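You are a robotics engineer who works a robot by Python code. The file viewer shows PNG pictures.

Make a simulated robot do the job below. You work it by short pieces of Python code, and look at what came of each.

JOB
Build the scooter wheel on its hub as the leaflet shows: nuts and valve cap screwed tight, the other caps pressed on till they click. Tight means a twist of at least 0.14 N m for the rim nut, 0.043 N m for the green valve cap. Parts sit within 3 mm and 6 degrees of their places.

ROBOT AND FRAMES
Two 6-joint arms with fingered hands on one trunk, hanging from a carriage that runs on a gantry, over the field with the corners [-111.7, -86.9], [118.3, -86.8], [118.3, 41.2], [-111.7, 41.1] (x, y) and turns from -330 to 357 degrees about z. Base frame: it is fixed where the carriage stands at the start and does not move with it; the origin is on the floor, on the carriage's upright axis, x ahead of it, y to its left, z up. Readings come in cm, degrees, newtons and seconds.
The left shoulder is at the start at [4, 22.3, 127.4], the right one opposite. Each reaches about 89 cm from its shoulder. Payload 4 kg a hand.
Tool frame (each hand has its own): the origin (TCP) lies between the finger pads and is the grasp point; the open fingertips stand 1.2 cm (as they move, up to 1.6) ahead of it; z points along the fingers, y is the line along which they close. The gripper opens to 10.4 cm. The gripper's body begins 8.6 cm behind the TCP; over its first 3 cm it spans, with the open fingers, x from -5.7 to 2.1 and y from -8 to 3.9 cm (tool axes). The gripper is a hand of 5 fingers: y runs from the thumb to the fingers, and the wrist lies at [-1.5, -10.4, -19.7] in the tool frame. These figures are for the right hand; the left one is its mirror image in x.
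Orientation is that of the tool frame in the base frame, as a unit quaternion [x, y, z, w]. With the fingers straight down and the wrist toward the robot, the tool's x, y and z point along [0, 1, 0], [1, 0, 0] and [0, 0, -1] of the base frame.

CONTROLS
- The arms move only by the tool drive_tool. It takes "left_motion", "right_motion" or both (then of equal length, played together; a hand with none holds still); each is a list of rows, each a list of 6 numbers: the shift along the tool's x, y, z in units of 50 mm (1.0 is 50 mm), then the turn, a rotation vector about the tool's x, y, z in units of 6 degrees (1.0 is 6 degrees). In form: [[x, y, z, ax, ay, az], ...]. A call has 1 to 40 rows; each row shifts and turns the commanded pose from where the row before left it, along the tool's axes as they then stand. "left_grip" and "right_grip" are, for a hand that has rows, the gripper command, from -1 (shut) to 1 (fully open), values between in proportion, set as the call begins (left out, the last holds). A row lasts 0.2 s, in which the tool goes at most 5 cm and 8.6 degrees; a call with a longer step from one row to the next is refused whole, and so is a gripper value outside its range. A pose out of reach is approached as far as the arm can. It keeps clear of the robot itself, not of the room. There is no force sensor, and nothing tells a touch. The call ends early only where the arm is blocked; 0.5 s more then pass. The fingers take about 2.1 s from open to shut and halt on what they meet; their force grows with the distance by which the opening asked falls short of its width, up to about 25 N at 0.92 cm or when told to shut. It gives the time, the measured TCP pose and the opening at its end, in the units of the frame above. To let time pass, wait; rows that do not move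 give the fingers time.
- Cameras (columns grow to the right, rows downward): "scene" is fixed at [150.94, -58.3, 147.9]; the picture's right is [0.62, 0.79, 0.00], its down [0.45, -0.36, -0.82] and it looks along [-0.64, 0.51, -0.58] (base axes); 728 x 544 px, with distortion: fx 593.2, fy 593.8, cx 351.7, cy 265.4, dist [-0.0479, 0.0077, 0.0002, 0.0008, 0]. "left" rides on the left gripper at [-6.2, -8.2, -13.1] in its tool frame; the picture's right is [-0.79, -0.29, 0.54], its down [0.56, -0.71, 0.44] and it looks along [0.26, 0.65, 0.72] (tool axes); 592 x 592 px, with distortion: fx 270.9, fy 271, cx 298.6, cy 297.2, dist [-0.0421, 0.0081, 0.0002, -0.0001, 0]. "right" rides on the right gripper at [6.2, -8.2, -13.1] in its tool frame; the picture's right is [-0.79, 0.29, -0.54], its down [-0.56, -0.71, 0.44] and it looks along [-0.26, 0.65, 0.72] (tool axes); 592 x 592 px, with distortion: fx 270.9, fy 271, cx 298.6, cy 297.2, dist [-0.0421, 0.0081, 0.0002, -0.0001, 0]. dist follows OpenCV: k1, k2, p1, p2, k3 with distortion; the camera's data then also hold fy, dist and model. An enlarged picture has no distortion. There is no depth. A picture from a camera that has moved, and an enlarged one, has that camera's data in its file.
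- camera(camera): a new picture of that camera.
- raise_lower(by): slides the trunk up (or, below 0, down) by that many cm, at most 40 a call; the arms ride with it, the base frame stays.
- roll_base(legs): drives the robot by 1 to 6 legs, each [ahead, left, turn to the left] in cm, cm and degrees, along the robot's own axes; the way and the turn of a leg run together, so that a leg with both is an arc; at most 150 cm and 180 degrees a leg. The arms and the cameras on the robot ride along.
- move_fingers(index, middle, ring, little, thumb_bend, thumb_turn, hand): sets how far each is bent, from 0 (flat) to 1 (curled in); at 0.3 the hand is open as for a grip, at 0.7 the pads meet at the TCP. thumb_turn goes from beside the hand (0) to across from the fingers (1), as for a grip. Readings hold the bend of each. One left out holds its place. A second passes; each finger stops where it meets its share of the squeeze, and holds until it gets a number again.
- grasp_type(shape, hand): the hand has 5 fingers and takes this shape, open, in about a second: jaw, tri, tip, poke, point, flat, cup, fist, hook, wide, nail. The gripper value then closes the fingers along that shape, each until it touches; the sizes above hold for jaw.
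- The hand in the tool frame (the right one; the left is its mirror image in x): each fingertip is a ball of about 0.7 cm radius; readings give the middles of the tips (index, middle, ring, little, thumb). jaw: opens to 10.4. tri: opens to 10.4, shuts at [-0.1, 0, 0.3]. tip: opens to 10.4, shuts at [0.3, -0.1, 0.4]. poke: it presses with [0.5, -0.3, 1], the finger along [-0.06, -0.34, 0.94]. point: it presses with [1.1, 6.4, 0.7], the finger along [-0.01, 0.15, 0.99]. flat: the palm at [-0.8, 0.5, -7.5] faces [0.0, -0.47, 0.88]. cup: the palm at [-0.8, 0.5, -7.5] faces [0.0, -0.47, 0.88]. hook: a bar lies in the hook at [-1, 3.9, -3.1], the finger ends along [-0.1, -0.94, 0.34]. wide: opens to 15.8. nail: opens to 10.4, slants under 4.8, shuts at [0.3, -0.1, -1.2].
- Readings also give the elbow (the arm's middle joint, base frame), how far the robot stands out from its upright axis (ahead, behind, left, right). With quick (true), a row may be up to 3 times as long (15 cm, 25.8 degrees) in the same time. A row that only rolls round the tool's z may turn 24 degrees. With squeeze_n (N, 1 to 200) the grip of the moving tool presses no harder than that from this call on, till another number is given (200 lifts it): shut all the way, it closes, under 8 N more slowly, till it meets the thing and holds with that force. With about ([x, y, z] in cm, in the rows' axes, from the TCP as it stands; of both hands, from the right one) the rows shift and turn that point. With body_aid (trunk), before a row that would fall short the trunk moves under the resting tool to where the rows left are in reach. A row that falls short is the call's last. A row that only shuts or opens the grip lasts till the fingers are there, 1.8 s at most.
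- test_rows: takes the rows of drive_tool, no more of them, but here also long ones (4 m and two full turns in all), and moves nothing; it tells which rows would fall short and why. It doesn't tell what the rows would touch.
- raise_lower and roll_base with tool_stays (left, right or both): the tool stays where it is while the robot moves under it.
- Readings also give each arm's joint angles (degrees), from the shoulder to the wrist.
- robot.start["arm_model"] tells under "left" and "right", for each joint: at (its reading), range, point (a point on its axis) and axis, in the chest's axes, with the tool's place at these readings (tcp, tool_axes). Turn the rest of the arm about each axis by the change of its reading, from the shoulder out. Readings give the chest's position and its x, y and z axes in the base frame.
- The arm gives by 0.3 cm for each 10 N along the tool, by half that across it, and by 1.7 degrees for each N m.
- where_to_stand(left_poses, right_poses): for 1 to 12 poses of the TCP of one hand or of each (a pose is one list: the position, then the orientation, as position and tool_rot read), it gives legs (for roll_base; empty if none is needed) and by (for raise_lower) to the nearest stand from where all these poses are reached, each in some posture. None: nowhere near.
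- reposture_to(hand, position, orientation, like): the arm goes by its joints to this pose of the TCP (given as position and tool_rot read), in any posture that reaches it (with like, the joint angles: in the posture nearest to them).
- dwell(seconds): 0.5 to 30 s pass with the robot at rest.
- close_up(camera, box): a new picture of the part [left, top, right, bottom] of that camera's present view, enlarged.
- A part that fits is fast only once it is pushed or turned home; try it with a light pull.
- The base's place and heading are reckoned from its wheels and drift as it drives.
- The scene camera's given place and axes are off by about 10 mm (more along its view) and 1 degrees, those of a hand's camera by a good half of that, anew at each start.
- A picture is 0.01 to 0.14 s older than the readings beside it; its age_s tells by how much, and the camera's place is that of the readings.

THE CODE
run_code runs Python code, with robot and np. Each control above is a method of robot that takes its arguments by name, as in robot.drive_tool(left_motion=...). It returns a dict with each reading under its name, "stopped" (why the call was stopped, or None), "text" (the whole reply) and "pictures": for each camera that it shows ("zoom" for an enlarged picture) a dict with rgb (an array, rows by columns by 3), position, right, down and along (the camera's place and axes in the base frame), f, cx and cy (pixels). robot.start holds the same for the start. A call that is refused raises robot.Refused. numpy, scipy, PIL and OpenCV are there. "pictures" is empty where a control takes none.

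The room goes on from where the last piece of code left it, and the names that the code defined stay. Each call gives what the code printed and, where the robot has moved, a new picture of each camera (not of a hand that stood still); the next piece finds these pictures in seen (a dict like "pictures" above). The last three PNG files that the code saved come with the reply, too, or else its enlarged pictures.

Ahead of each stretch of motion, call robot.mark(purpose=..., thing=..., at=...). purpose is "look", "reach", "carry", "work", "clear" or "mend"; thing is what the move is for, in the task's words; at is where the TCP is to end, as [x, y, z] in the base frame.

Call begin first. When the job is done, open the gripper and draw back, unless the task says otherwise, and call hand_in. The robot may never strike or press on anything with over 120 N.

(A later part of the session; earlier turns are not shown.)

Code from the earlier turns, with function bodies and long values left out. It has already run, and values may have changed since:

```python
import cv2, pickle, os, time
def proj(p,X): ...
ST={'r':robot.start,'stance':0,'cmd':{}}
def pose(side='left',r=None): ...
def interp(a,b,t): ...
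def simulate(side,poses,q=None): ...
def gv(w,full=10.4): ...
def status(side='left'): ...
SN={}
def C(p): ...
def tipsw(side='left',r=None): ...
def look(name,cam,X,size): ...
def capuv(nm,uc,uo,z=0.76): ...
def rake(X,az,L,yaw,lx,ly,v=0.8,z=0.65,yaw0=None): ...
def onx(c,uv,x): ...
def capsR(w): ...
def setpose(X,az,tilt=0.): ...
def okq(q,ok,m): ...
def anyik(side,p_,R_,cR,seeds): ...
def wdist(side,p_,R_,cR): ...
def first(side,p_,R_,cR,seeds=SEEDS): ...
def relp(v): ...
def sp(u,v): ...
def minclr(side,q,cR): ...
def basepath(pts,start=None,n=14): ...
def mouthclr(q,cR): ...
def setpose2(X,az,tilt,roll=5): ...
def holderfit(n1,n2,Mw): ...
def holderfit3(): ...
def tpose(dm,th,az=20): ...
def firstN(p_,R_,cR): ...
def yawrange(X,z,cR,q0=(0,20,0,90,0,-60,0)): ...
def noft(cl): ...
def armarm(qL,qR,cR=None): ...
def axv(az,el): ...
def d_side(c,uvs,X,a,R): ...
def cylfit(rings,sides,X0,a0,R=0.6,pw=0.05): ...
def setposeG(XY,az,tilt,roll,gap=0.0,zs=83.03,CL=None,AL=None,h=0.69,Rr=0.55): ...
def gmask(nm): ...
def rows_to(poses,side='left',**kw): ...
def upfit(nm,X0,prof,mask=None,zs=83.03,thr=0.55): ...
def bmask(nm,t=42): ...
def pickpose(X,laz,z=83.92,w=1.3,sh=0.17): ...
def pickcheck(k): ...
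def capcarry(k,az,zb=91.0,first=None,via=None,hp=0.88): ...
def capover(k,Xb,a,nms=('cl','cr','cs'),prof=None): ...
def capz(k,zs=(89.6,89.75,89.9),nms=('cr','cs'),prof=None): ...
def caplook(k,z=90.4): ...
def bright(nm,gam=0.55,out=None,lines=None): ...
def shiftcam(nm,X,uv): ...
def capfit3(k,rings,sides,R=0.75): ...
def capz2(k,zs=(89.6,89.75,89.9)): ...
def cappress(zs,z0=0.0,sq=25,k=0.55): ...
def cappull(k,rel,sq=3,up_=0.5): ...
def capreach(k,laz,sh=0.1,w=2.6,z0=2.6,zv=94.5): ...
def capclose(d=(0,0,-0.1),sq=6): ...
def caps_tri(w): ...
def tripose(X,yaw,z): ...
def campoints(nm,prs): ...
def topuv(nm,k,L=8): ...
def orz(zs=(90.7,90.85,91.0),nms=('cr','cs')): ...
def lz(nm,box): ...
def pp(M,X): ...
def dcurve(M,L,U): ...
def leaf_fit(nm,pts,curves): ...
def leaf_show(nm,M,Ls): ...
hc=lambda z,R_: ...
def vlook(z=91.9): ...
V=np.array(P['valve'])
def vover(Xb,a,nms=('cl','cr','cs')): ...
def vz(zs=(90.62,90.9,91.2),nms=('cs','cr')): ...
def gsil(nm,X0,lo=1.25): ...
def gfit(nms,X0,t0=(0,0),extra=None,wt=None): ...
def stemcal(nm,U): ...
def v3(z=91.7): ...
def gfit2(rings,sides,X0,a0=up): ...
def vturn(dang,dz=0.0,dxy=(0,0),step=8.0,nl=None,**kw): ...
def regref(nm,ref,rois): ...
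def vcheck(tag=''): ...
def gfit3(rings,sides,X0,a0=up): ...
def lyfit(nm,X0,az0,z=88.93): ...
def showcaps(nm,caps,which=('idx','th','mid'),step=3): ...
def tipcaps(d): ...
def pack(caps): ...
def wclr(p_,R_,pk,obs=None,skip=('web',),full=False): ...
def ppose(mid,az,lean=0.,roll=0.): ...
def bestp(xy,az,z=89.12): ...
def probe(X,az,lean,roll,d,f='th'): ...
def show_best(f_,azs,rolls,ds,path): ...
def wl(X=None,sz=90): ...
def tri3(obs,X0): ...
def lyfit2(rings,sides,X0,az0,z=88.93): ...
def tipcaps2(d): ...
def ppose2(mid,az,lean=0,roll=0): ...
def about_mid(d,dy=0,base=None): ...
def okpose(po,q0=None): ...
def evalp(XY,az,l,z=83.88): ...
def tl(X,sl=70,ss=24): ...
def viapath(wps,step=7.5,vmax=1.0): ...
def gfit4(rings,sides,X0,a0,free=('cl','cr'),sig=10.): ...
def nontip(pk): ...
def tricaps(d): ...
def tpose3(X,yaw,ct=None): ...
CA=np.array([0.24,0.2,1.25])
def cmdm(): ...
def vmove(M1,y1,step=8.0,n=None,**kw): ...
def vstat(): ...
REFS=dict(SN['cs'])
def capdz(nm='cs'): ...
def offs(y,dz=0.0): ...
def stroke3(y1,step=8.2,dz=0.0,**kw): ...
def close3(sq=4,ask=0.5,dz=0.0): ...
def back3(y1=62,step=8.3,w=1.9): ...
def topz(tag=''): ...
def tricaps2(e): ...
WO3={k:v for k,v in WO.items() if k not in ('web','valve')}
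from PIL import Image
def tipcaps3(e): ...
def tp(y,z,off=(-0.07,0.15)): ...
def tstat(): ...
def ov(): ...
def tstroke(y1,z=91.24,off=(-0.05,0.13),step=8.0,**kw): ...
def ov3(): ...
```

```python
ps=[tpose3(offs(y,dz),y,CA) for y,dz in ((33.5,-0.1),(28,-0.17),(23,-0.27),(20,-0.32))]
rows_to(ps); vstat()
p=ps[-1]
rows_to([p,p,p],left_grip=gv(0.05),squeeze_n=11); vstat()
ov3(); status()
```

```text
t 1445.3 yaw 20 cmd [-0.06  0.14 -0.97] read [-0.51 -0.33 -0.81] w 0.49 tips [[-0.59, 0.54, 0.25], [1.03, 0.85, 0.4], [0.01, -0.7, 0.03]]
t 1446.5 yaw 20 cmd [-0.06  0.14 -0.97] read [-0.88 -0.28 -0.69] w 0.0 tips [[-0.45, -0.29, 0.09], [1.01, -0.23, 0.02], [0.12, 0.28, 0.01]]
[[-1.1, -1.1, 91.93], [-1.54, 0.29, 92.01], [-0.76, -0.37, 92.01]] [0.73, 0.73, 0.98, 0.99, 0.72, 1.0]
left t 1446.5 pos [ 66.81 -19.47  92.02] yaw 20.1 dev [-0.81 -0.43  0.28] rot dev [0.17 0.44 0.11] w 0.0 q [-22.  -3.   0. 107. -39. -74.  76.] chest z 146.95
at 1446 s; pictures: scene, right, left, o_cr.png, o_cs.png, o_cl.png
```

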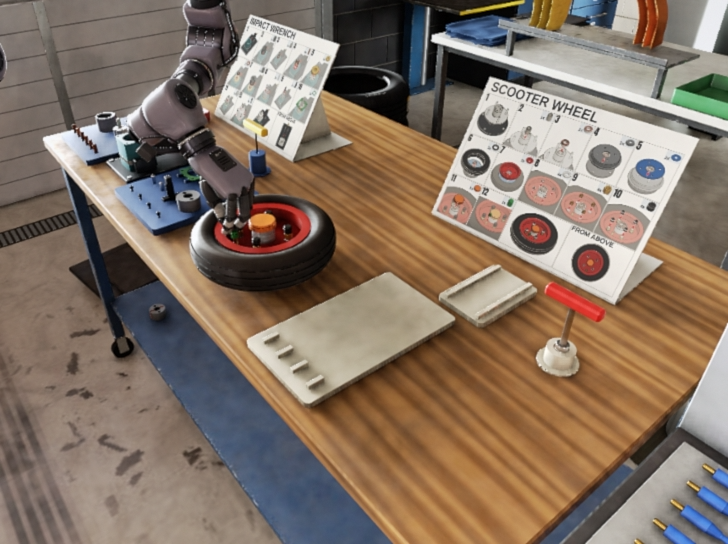

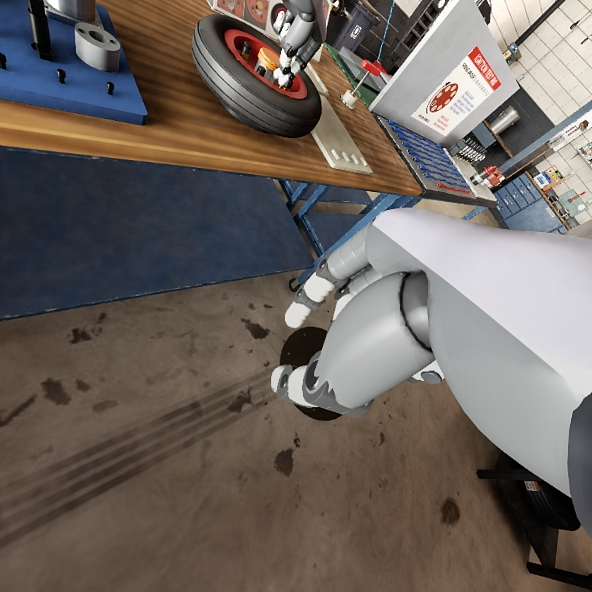

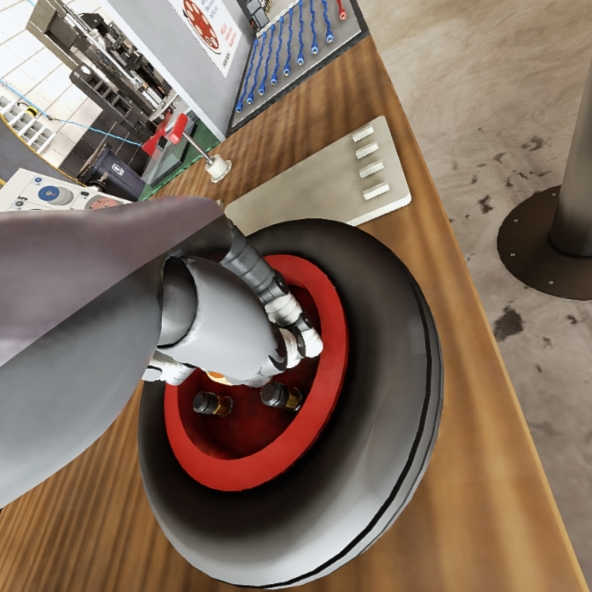

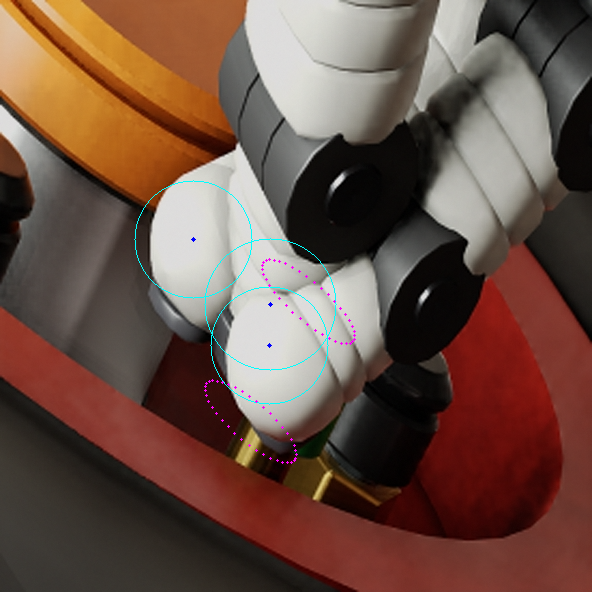

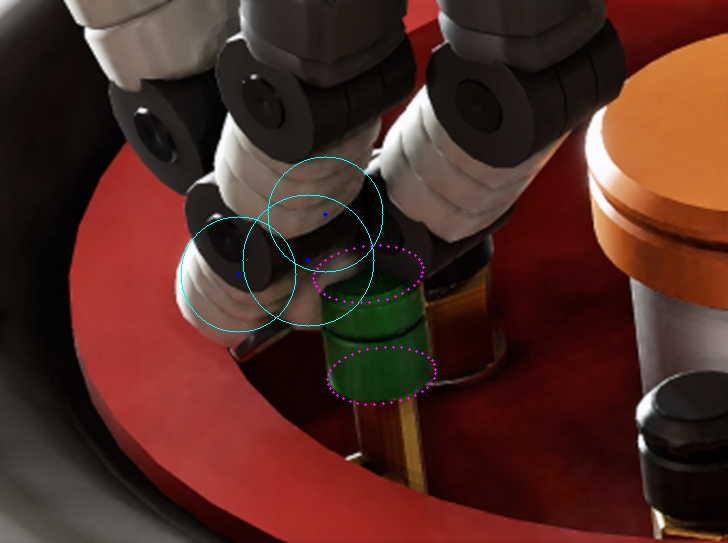

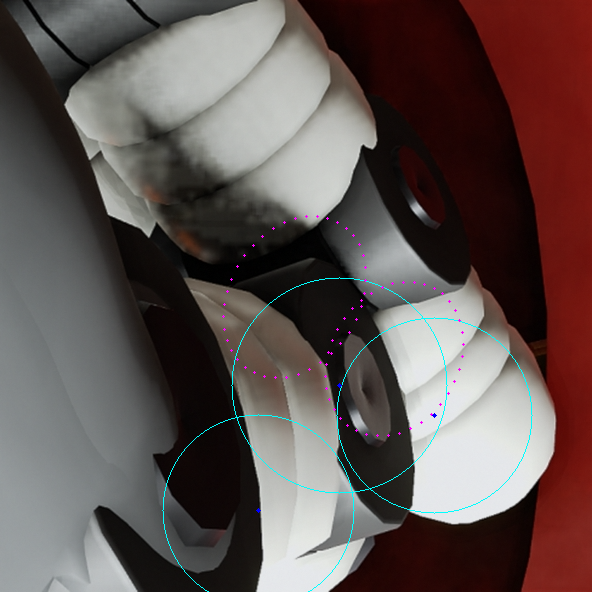

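```python
robot.mark(purpose='mend',thing='fingers slid past the green valve cap',at=[66.4,-19.4,94.7])
ps=[tpose3(V+d,20,CA) for d in ([-0.7,-0.1,-0.65],[-1.2,-0.25,-0.2],[-1.45,-0.3,0.5],[-1.45,-0.3,1.3],[-1.3,-0.3,2.0])]
rows_to(ps); vstat(); status(); print(ST['r']['left_bend'])
ov3(); topz()
```

```text
t 1448.0 yaw 20 cmd [-1.3 -0.3  2. ] read [-1.33 -0.42  1.91] w 0.0 tips [[-0.49, -0.31, 0.21], [0.99, -0.2, 0.08], [0.13, 0.49, -0.08]]
left t 1448.0 pos [ 66.36 -19.61  94.62] yaw 20.0 dev [-0.02 -0.13 -0.09] rot dev [0.32 0.06 0.04] w 0.0 q [-23.  -6.   0. 112. -40. -76.  72.] chest z 147.07
[0.72, 0.73, 1.0, 1.0, 0.71, 1.0]
[[-1.55, -1.29, 94.41], [-1.96, 0.14, 94.55], [-1.01, -0.43, 94.7]] [0.72, 0.73, 1.0, 1.0, 0.71, 1.0]
 turned 1536 sunk 0.240 side 0.05 [(0.25, 0.5, 0.96), (4.25, 18.25, 0.99)]
at 1448 s; pictures: scene, right, left, o_cs.png, o_cl.png, cs.png
```

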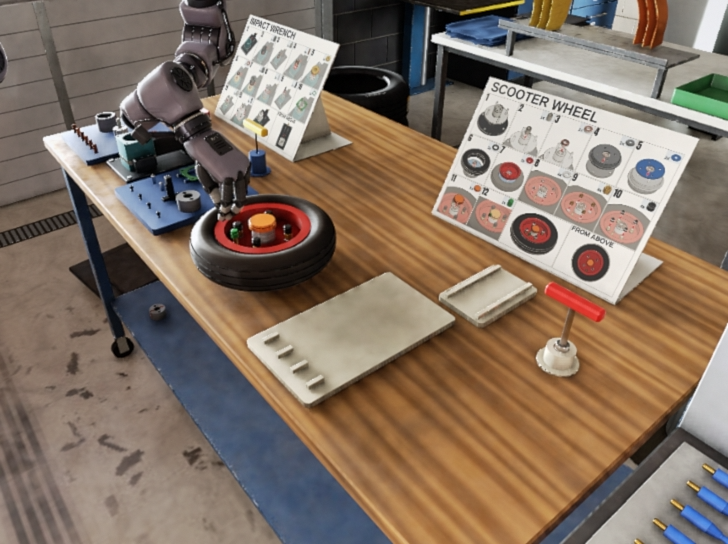

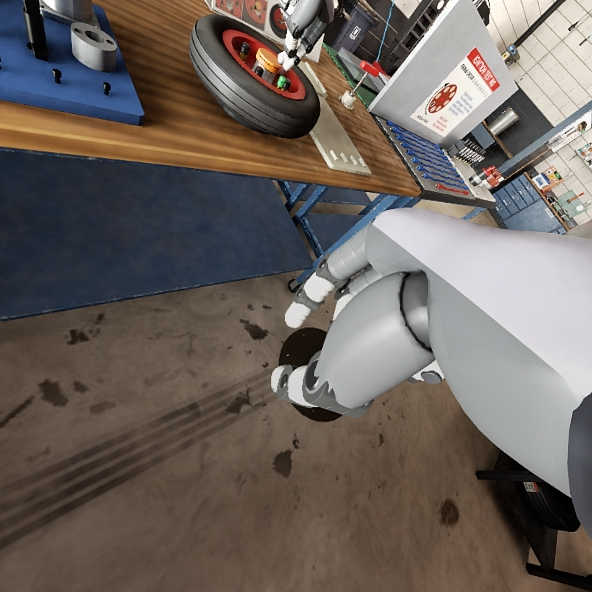

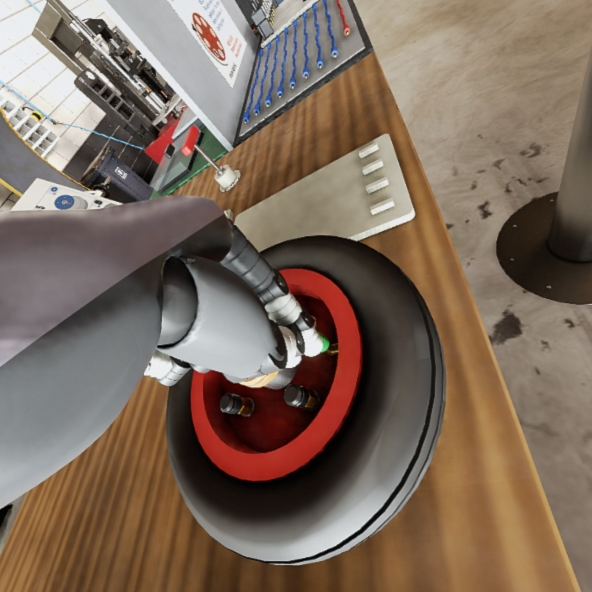

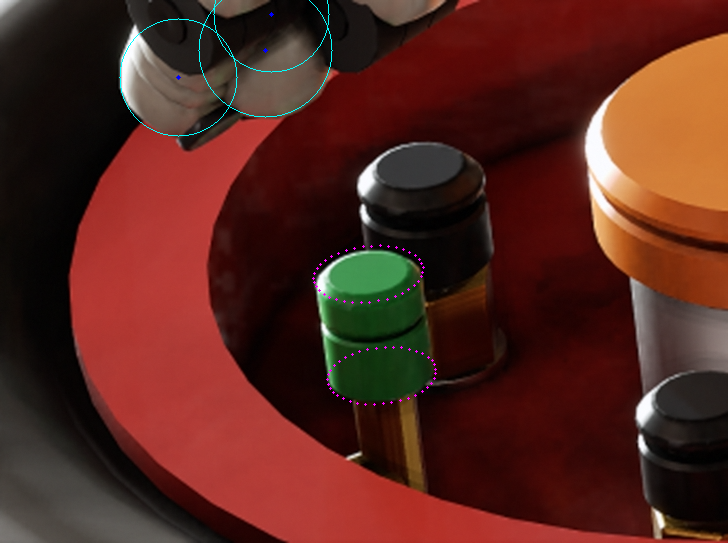

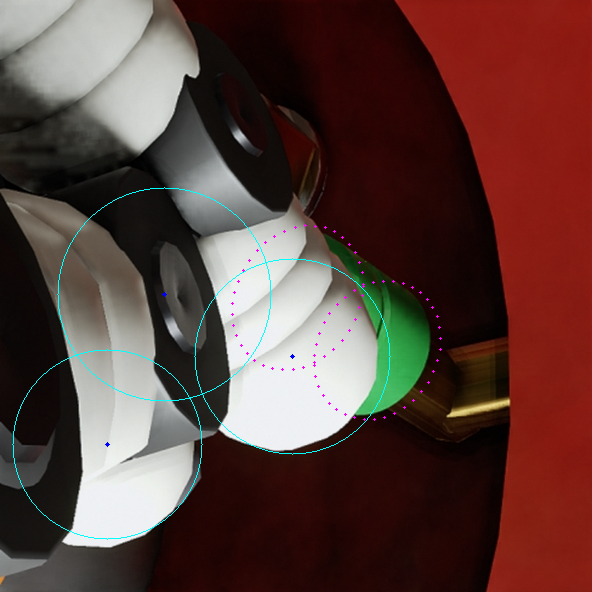

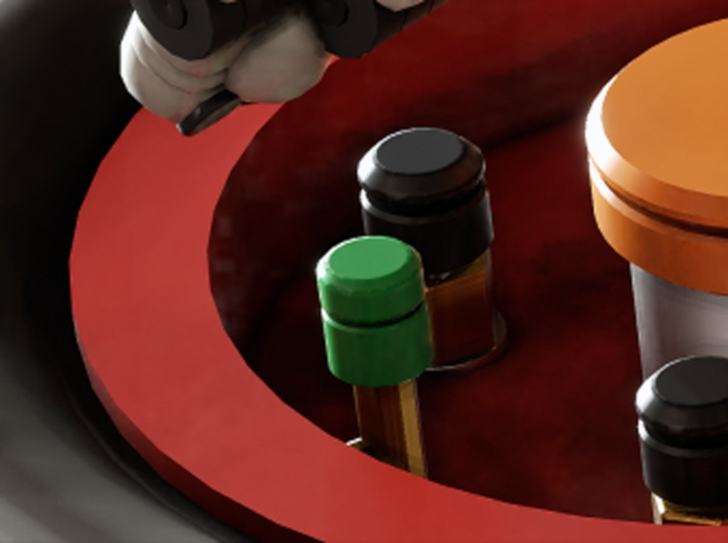

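```python
def shift(A,B,box,m=14,up=8):
    x0,y0,x1,y1=box; A=cv2.GaussianBlur(cv2.cvtColor(A,cv2.COLOR_RGB2GRAY).astype(np.float32),(0,0),1.0); B=cv2.GaussianBlur(cv2.cvtColor(B,cv2.COLOR_RGB2GRAY).astype(np.float32),(0,0),1.0)
    a=A[y0:y1,x0:x1]; b=B[y0-m:y1+m+10,x0-m:x1+m]
    r=cv2.matchTemplate(b,a,cv2.TM_CCOEFF_NORMED); _,mx,_,(i,j)=cv2.minMaxLoc(r)
    f=lambda l,c,h:0.5*(l-h)/(l-2*c+h)
    try: return round(i-m+f(r[j,i-1],r[j,i],r[j,i+1]),2),round(j-m+f(r[j-1,i],r[j,i],r[j+1,i]),2),round(mx,3)
    except Exception: return None
look('cs','scene',np.r_[V[:2],91.7],22); SN['after7']=SN['cs']
for nm,b in (('cap',(318,225,415,365)),('stem',(340,400,440,470)),('nuta',(350,120,500,215)),('nutd',(640,360,710,500)),('orange',(580,60,700,280)),('lip',(60,200,240,420))):
    print(nm,shift(REFS['rgb'],SN['cs']['rgb'],b))
Image.fromarray(np.hstack([REFS['rgb'][180:500,260:520],SN['cs']['rgb'][180:500,260:520]])).resize((1040,640),Image.BICUBIC).save('cmp.png')
look('cr','right',np.r_[V[:2],91.4],20)
Image.fromarray(np.hstack([SN['refR']['rgb'],SN['cr']['rgb']])).save('cmpR.png')
print([k for k in SN if SN[k]['cam']=='scene'][-30:])
```

```text
cap (np.float32(4.35), np.float32(18.32), 0.985)
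stem (np.float32(2.02), np.float32(0.41), 0.981)
nuta (np.float32(-0.04), np.float32(-0.06), 0.245)
nutd (np.float32(0.37), np.float32(0.67), 0.964)
orange (np.float32(6.97), np.float32(13.4), 0.52)
lip (np.float32(-8.52), np.float32(-13.51), 0.566)
Traceback (most recent call last):
  File "code659", line 14, in <module>
    print([k for k in SN if SN[k]['cam']=='scene'][-30:])
                            ~~~~~^^^^^^^
KeyError: 'cam'
at 1448 s; pictures: cmp.png, cr.png, cmpR.png
```

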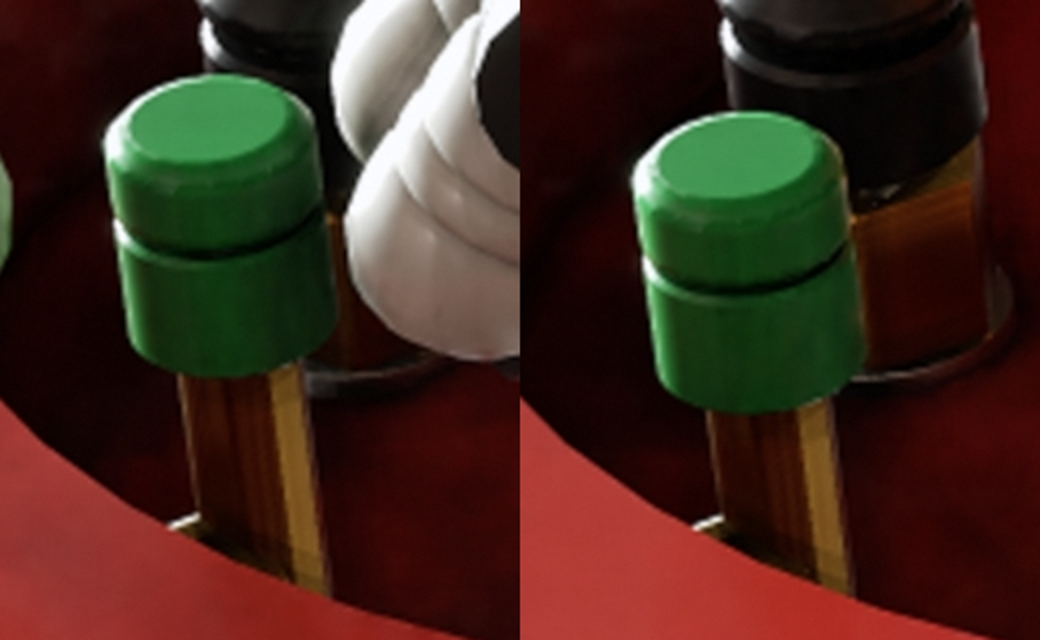

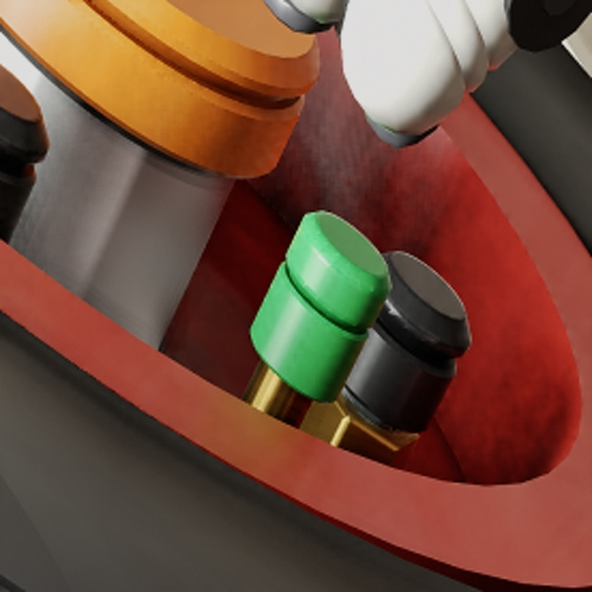

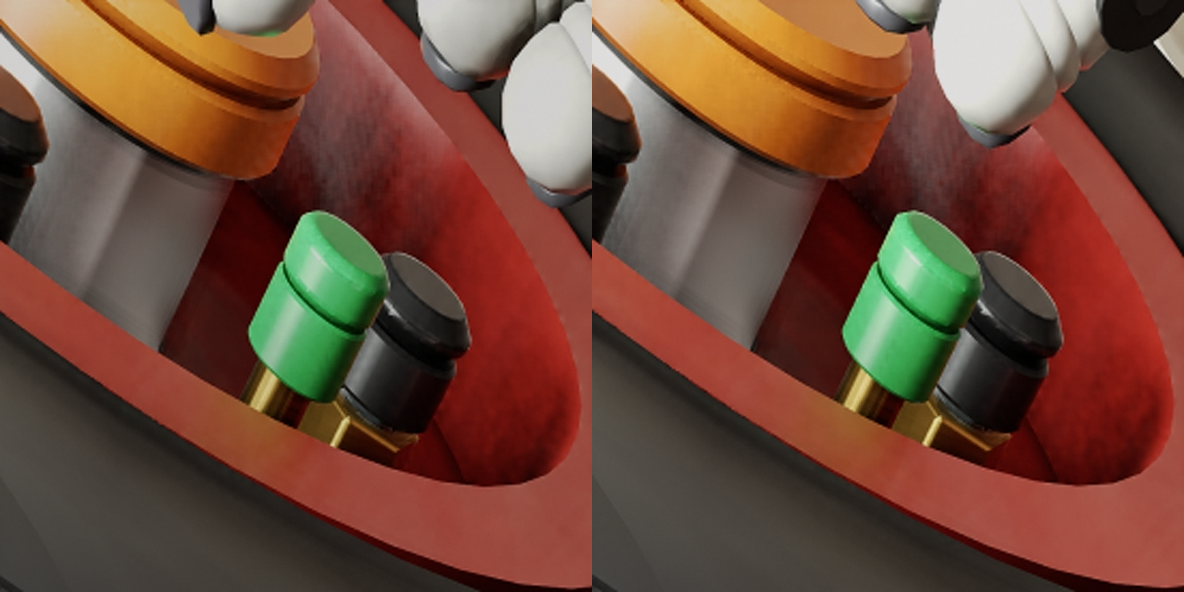

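```python
robot.mark(purpose='reach',thing='green valve cap',at=[67.9,-19.2,92.0])
c0=ST['cmd']['left']; g=tpose3(V+[-0.1,0.3,1.7],62,CA)
ps=[interp(c0,g,t) for t in (0.09,0.27,0.46,0.65,0.84,1.0)]+[tpose3(V+[-0.1,0.32,z],62,CA) for z in (1.1,0.5)]
print(simulate('left',ps))
rows_to(ps,left_grip=gv(2.3),squeeze_n=20); vstat()
T=np.array(tipsw('left'))[[0,1,4]]; dd=np.linalg.norm(T[:,:2]-V[:2],axis=1); print(dd)
if dd.min()>1.55:
    rows_to([tpose3(V+[-0.1,0.3,z],62,CA) for z in (0.1,-0.35)]+[tpose3(offs(62,-0.03)+[0,0.1,0],62,CA)]); vstat()
ov3(); topz(); SN['before8']=SN['cs']
for nm,b in (('cap',(318,225,415,365)),('stem',(340,400,440,470))): print(nm,shift(REFS['rgb'],SN['cs']['rgb'],b))
```

```text
{'ok': True, 'margin': np.float64(11.2), 'jump': np.float64(6.5), 'elbow_z': 113, 'q': array([ -10.,   -3.,    0.,   99.,  -38., -102.,  108.])}
t 1450.1 yaw 62 cmd [-0.1   0.32  0.5 ] read [0.02 0.02 0.51] w 2.35 tips [[-0.75, 1.84, 0.34], [0.95, 1.96, 0.43], [-0.05, -1.92, 0.37]]
[1.94 1.92 2.11]
t 1451.0 yaw 62 cmd [-0.1   0.27 -0.68] read [-0.02 -0.01 -0.66] w 2.35 tips [[-0.75, 1.84, 0.34], [1.02, 1.81, 0.5], [-0.05, -1.92, 0.37]]
[[1.63, 0.97, 91.71], [0.06, 1.78, 91.56], [-0.77, -2.01, 91.68]] [0.61, 0.62, 0.95, 0.96, 0.61, 1.0]
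 turned 1536 sunk 0.257 side 0.06 [(-0.5, -0.75, 0.91), (4.25, 18.25, 0.99)]
cap (np.float32(4.2), np.float32(18.34), 0.994)
stem (np.float32(1.78), np.float32(0.52), 0.993)
at 1451 s; pictures: scene, left, o_cs.png, o_cl.png, cs.png
```

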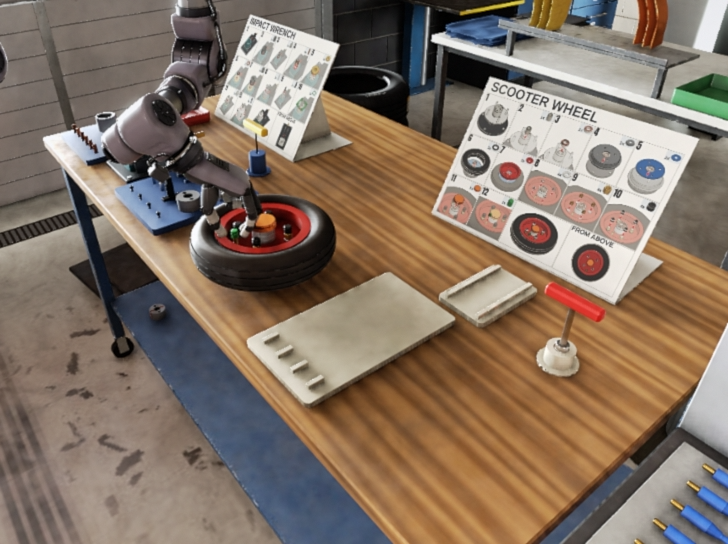

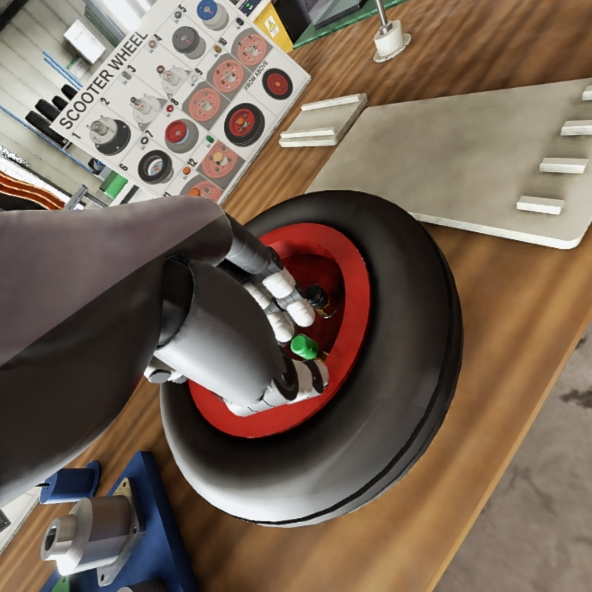

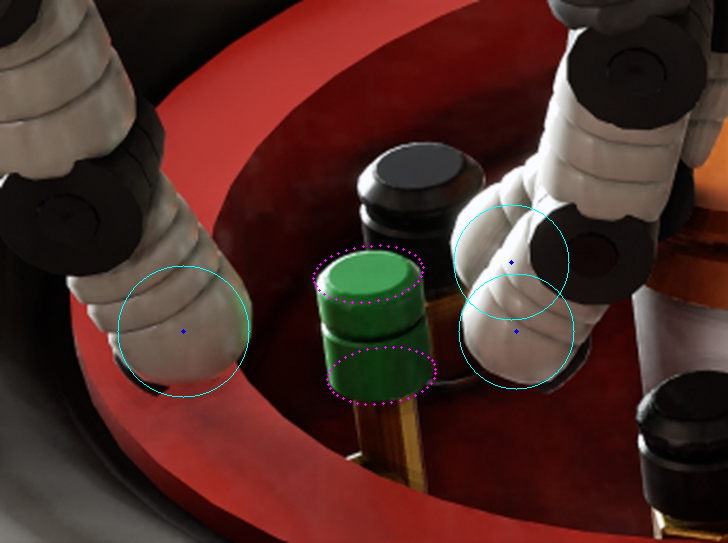

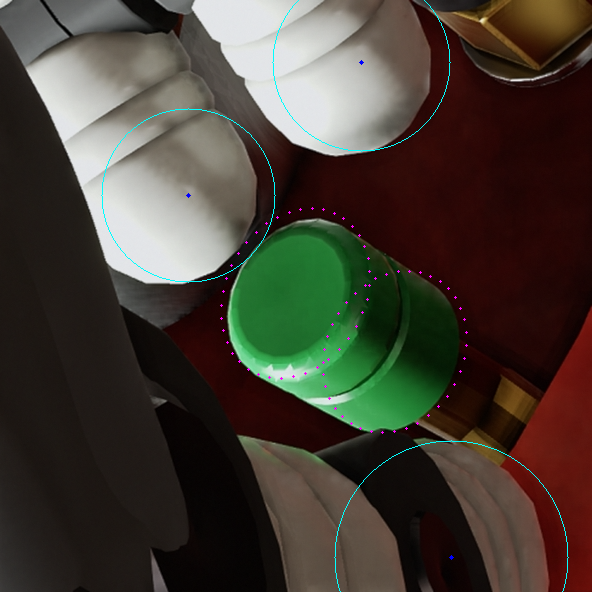

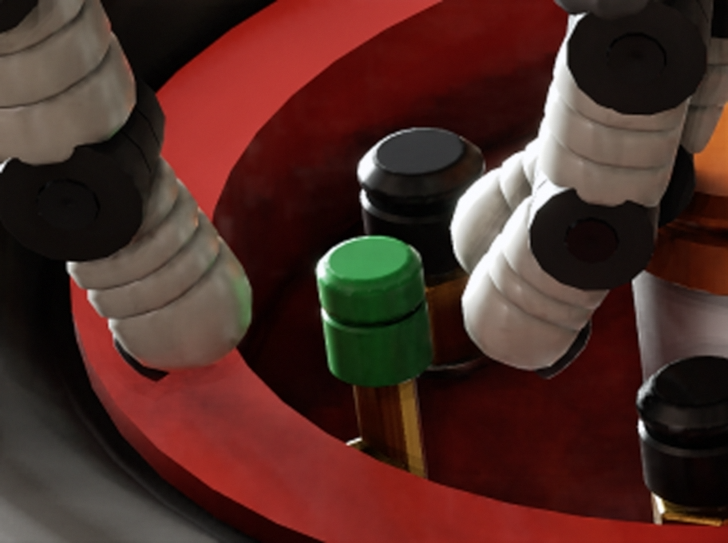

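```python
robot.mark(purpose='work',thing='screw the green valve cap tight',at=[67.8,-19.2,92.0])
def gripok():
    p_,R_=pose('left'); d=p_+R_@CA-V; T=np.array(ST['r']['left_fingertips'])[[0,1,4]]
    return np.linalg.norm(d[:2])<0.4 and d[2]<-0.55 and T[0,1]>0.6 and T[1,1]>0.6 and T[2,1]<-0.65
def firm(sq,y1=42,w=2.2,dz=-0.12):
    close3(sq=sq,ask=0.3,dz=dz)
    if not gripok(): print('grip off'); return False
    M0,y0=cmdm(); ys=np.linspace(y0,y1,4)[1:]
    rows_to([tpose3(offs(y,dz+0.03),y,CA) for y in ys]); vstat()
    if not gripok(): print('grip off after twist'); return False
    rows_to([tpose3(offs(y,dz+0.08),y,CA) for y in (y1-2,y1-3)],left_grip=gv(w)); vstat(); return True
ok=firm(7.9)
ov3(); topz()
for nm,b in (('cap',(318,225,415,365)),('stem',(340,400,440,470))): print(nm,shift(REFS['rgb'],SN['cs']['rgb'],b))
```

```text
t 1452.9 yaw 62 cmd [-0.1   0.17 -0.77] read [-0.   -0.08 -0.71] w 0.62 tips [[-0.58, 1.11, 0.29], [1.0, 0.86, 0.41], [0.03, -0.89, 0.21]]
t 1454.0 yaw 42 cmd [-0.08  0.16 -0.74] read [-0.3  -0.38 -0.49] w 0.57 tips [[-0.54, 0.95, 0.27], [1.09, 0.37, 0.18], [-0.17, -0.22, 0.07]]
grip off after twist
[[0.79, -0.45, 91.94], [-0.74, 0.37, 92.04], [-0.33, -0.96, 92.15]] [0.69, 0.71, 1.0, 1.0, 0.74, 1.0]
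 turned 1536 sunk 0.537 side 0.06 [(0.0, 0.25, 0.99), (5.25, 40.0, 0.19)]
cap None
stem (np.float32(2.21), np.float32(0.89), 0.995)
at 1454 s; pictures: scene, left, o_cs.png, o_cl.png, cs.png
```

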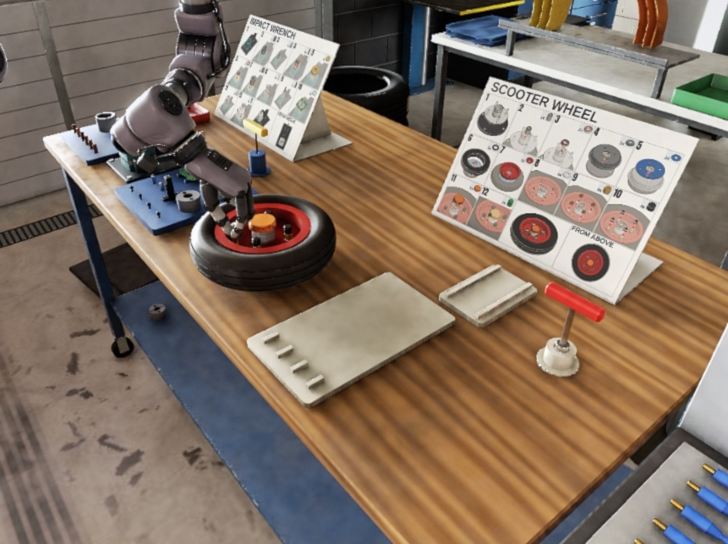

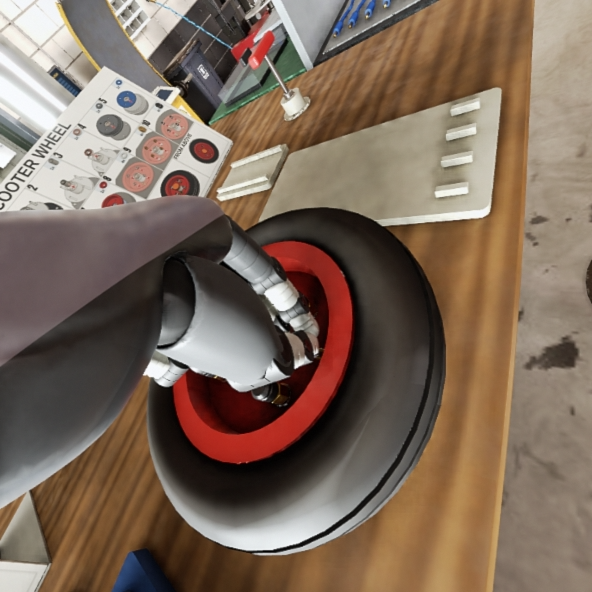

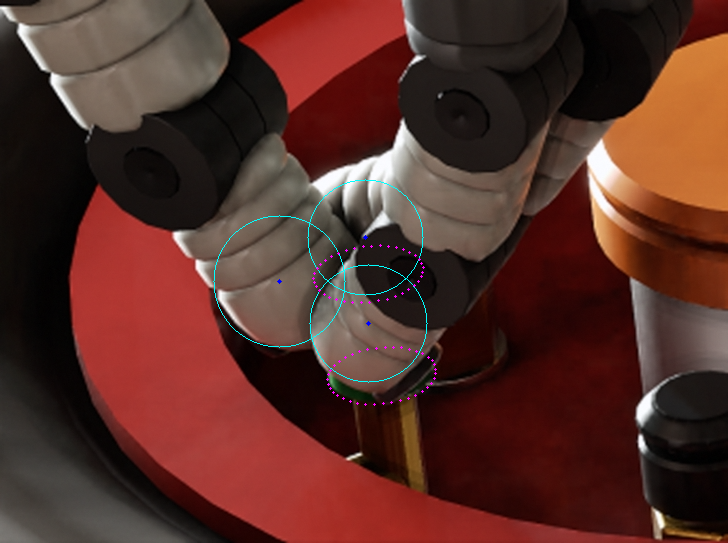

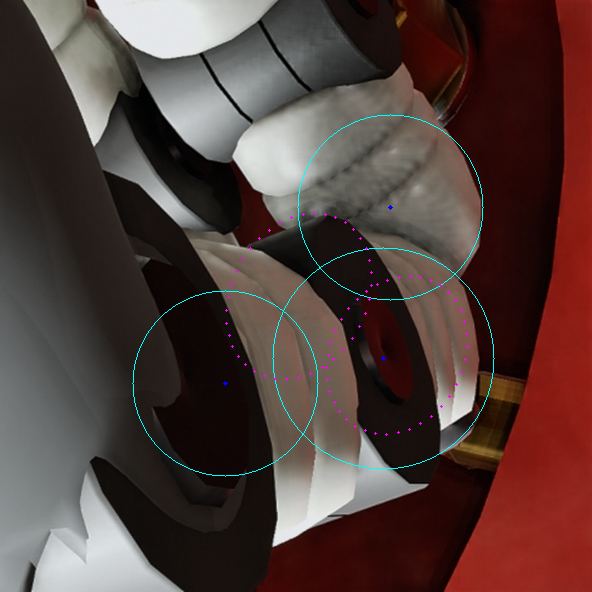

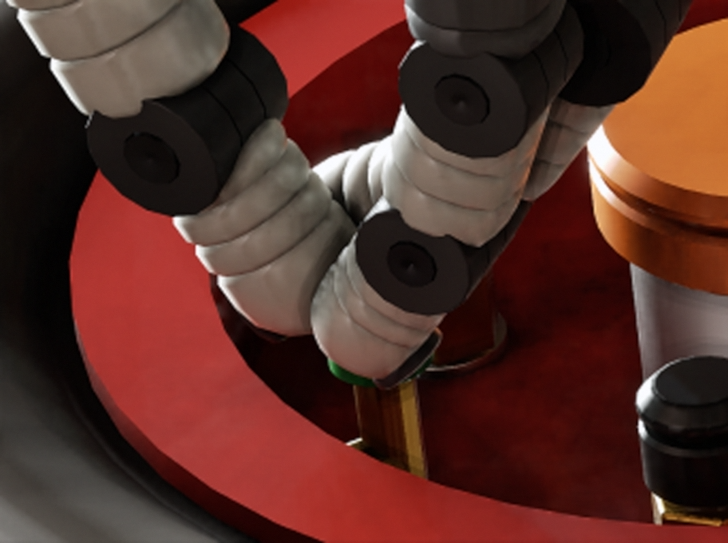

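```python
robot.mark(purpose='clear',thing='green valve cap',at=[67.4,-19.5,94.6])
ps=[tpose3(V+d,y,CA) for d,y in (([-0.3,-0.25,-0.35],41),([-0.45,-0.4,0.3],39),([-0.5,-0.4,1.1],37),([-0.4,-0.3,1.9],36))]
rows_to(ps); vstat(); status()
ov3(); topz()
for nm,b in (('cap',(318,225,415,365)),('stem',(340,400,440,470))): print(nm,shift(REFS['rgb'],SN['cs']['rgb'],b))
```

```text
t 1455.6 yaw 36 cmd [-0.4 -0.3  1.9] read [-0.29 -0.49  1.88] w 0.32 tips [[-0.62, 0.81, 0.47], [0.93, 0.89, 0.36], [0.06, -0.83, 0.33]]
left t 1455.6 pos [ 67.48 -19.69  94.59] yaw 36.2 dev [ 0.11 -0.19 -0.02] rot dev [-0.05  0.15  0.15] w 0.32 q [-17.  -5.   0. 107. -42. -87.  85.] chest z 146.92
[[0.71, -0.82, 94.12], [-0.14, 0.48, 94.23], [-1.02, -1.24, 94.26]] [0.7, 0.69, 0.95, 0.96, 0.69, 1.0]
 turned 1536 sunk 0.230 side 0.05 [(0.25, 0.5, 0.96), (4.5, 17.5, 0.98)]
cap (np.float32(4.65), np.float32(17.4), 0.983)
stem (np.float32(2.36), np.float32(0.56), 0.982)
at 1456 s; pictures: scene, left, o_cs.png, o_cl.png, cs.png
```

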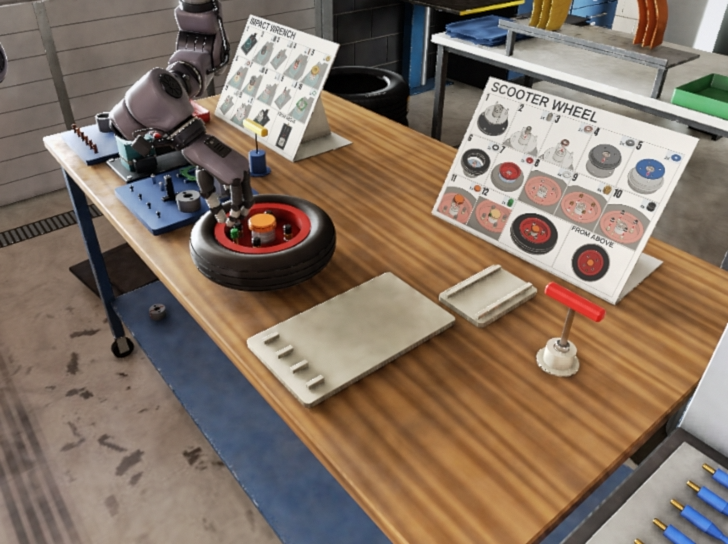

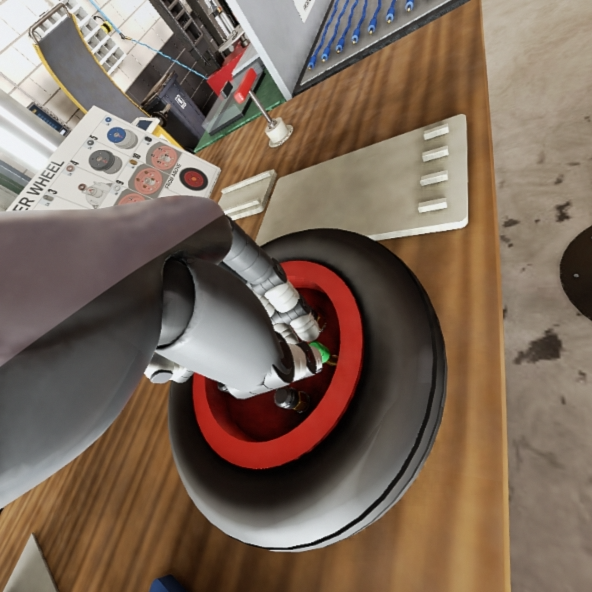

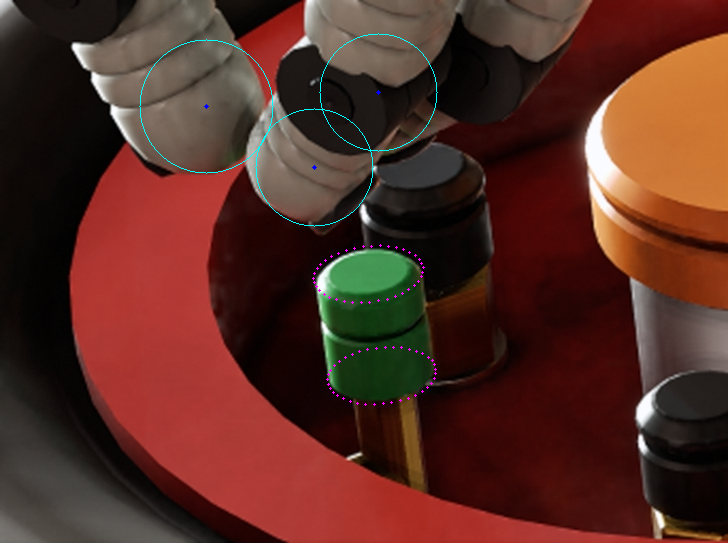

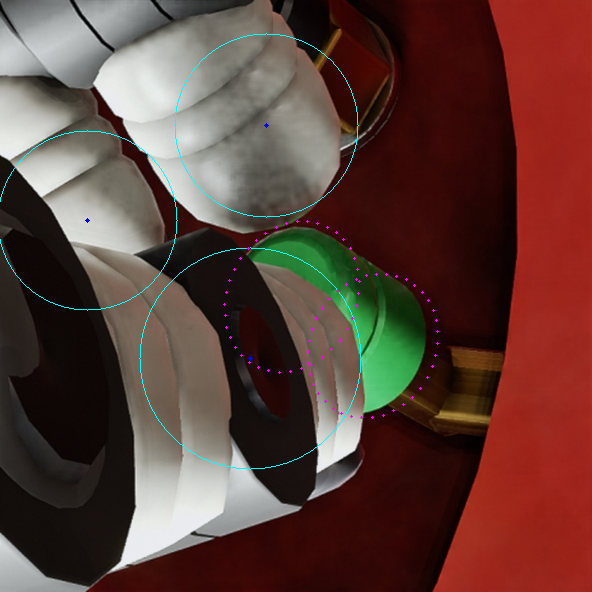

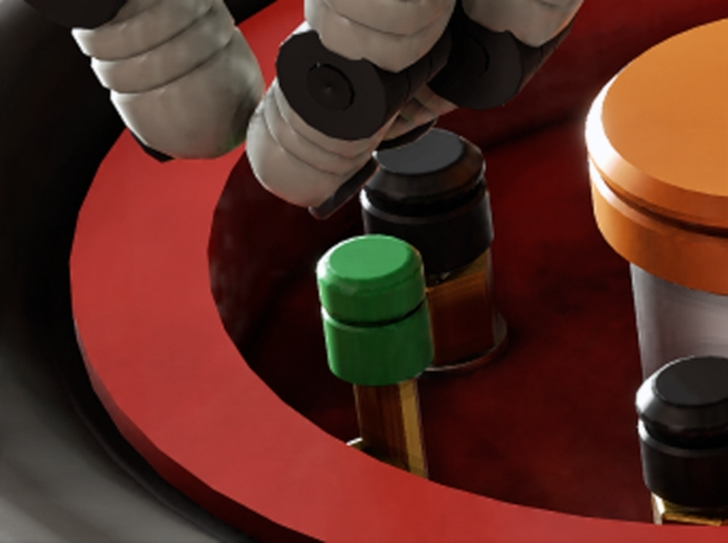

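```python
SN['after8']=SN['cs']
for k in ('after7','before8','after8'):
    print(k,[(nm,tuple(float(x) for x in shift(REFS['rgb'],SN[k]['rgb'],b))) for nm,b in (('elbow',(338,430,366,452)),('stemR',(400,400,432,460)),('stemL',(345,395,375,435)),('captop',(335,205,400,260)),('groove',(335,285,410,325)),('capbot',(335,345,420,380)))])
ims=[SN[k]['rgb'][215:480,300:450] for k in ('after7','before8','after8')]
Image.fromarray(np.hstack(ims)).resize((1350,795),Image.BICUBIC).save('cmp.png')
SN['afterR']=look('cr','right',np.r_[V[:2],91.4],20)
for nm,b in (('cap',(250,215,385,395)),('stem',(240,365,310,420)),('nut',(385,255,470,420)),('orange',(180,80,320,185)),('boss',(100,150,240,340))): print(nm,shift(SN['refR']['rgb'],SN['afterR']['rgb'],b))
```

```text
after7 [('elbow', (2.5999999046325684, 0.1599999964237213, 0.976)), ('stemR', (1.899999976158142, 1.4500000476837158, 0.997)), ('stemL', (1.9500000476837158, 0.7900000214576721, 0.966)), ('captop', (2.0899999141693115, 18.670000076293945, 0.946)), ('groove', (4.349999904632568, 18.229999542236328, 0.827)), ('capbot', (3.509999990463257, 18.40999984741211, 0.825))]
before8 [('elbow', (2.630000114440918, 0.15000000596046448, 0.982)), ('stemR', (2.0199999809265137, 1.6799999475479126, 0.998)), ('stemL', (1.8799999952316284, 0.8199999928474426, 0.975)), ('captop', (2.140000104904175, 18.700000762939453, 0.946)), ('groove', (4.389999866485596, 18.260000228881836, 0.905)), ('capbot', (3.430000066757202, 17.93000030517578, 0.873))]
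after8 [('elbow', (1.9600000381469727, 0.7400000095367432, 0.984)), ('stemR', (2.180000066757202, -1.2599999904632568, 0.998)), ('stemL', (2.049999952316284, -1.5299999713897705, 0.97)), ('captop', (2.509999990463257, 17.700000762939453, 0.944)), ('groove', (4.880000114440918, 17.520000457763672, 0.818)), ('capbot', (4.0, 18.030000686645508, 0.819))]
cap (np.float32(1.74), np.float32(1.13), 0.995)
stem (np.float32(1.74), np.float32(1.08), 0.997)
nut (np.float32(-0.13), np.float32(1.44), 0.989)
orange (np.float32(-0.5), np.float32(1.31), 0.99)
boss (np.float32(-0.11), np.float32(1.29), 0.999)
at 1456 s; pictures: cmp.png, cr.png
```

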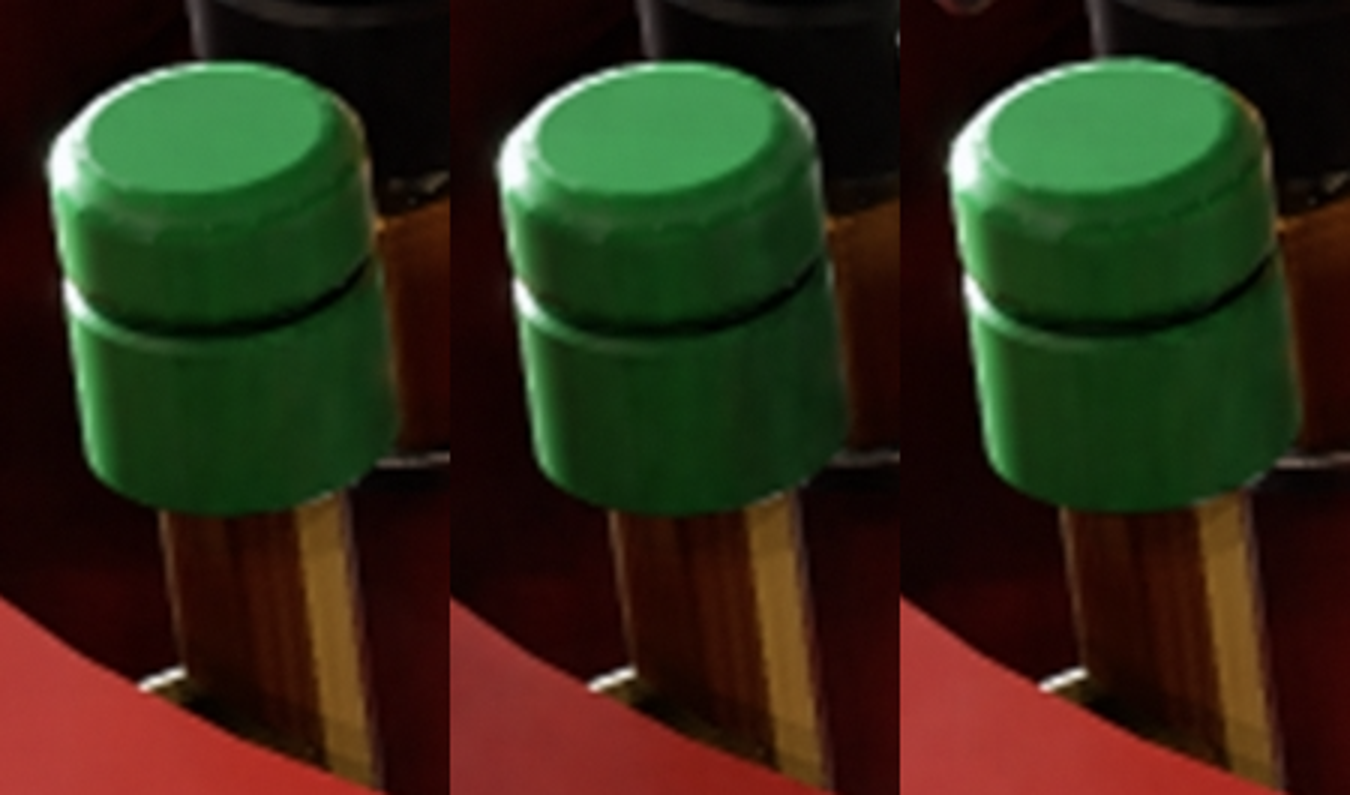

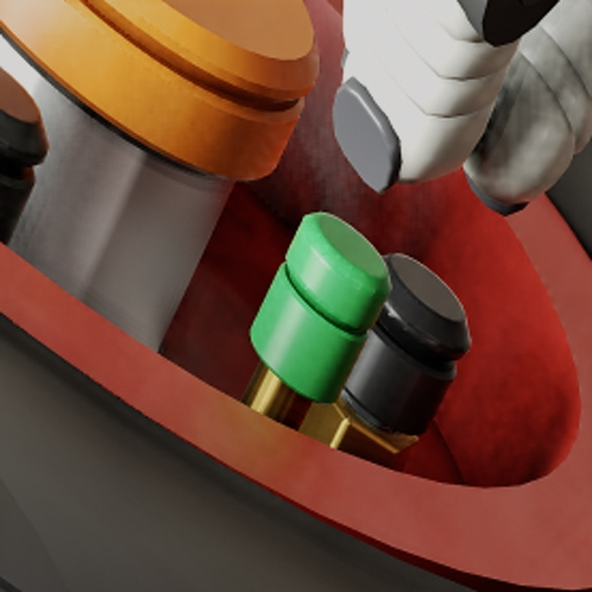

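```python
X=np.r_[V[:2],91.4]
def J(p): c=C(p); return np.array([proj(c,X+e*0.1)[0]-proj(c,X)[0] for e in np.eye(3)]).T*10
Js,Jr=J(SN['after8']),J(SN['afterR']); print(Js.round(1),Jr.round(1))
R7=np.array(Image.open('cmpR.png'))[:,592:]
def rel(B):
    s=lambda b:np.array(shift(SN['refR']['rgb'],B,b)[:2],float)
    return s((250,215,385,395))-(s((100,150,240,340))+s((385,255,470,420)))/2
for nm,ds,B in (('after7',(4.3-2.85,18.33-17.2),R7),('after8',(4.65-2.85,17.45-17.2),SN['afterR']['rgb'])):
    A=np.vstack([Js,Jr]); b=np.r_[ds,rel(B)]; x=np.linalg.lstsq(A,b,rcond=None)[0]; print(nm,b.round(2),x.round(4),(A@x-b).round(2))
def unwrap(p,z0=90.8,z1=91.4,dxy=(0,0),a0=-100,a1=50,du=(0,0)):
    c=C(p); A=np.radians(np.arange(a0,a1,0.5)); Z=np.linspace(z1,z0,40)
    P=np.array([[V[0]+0.6*np.cos(a),V[1]+0.6*np.sin(a),z] for z in Z for a in A]); u=(proj(c,P)+du).reshape(len(Z),len(A),2).astype(np.float32)
    return cv2.remap(p['rgb'][:,:,1].astype(np.float32),u[...,0],u[...,1],cv2.INTER_LINEAR)
rows=[]
for k in ('after7','before8','after8'):
    U=unwrap(SN[k],du=(-3,0)); H=U/cv2.GaussianBlur(U,(0,0),22); rows.append(np.clip((H-1)*1200+128,0,255))
rows.append(np.zeros((4,300)))
for B,du in ((SN['refR']['rgb'],(18,-3)),(R7,(20,-2)),(SN['afterR']['rgb'],(20,-2))):
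    p=dict(SN['afterR']); p['rgb']=B; U=unwrap(p,a0=-195,a1=-45,du=du); H=U/cv2.GaussianBlur(U,(0,0),22); rows.append(np.clip((H-1)*1800+128,0,255))
Image.fromarray(np.vstack(rows).astype(np.uint8)).resize((1200,976),Image.BICUBIC).save('unw.png')
```

```text
[[ 42.6  76.7  -9.7]
 [ 36.2 -28.3 -73.6]] [[ 65.8 -34.7  42. ]
 [ 30.1 -60.  -87.4]]
after7 [1.45 1.13 1.28 0.72] [ 0.02  0.01 -0.  ] [ 0.02 -0.08  0.    0.07]
after8 [ 1.8   0.25  1.86 -0.24] [0.03 0.01 0.01] [-0.01  0.03 -0.   -0.02]
at 1456 s; pictures: unw.png
```

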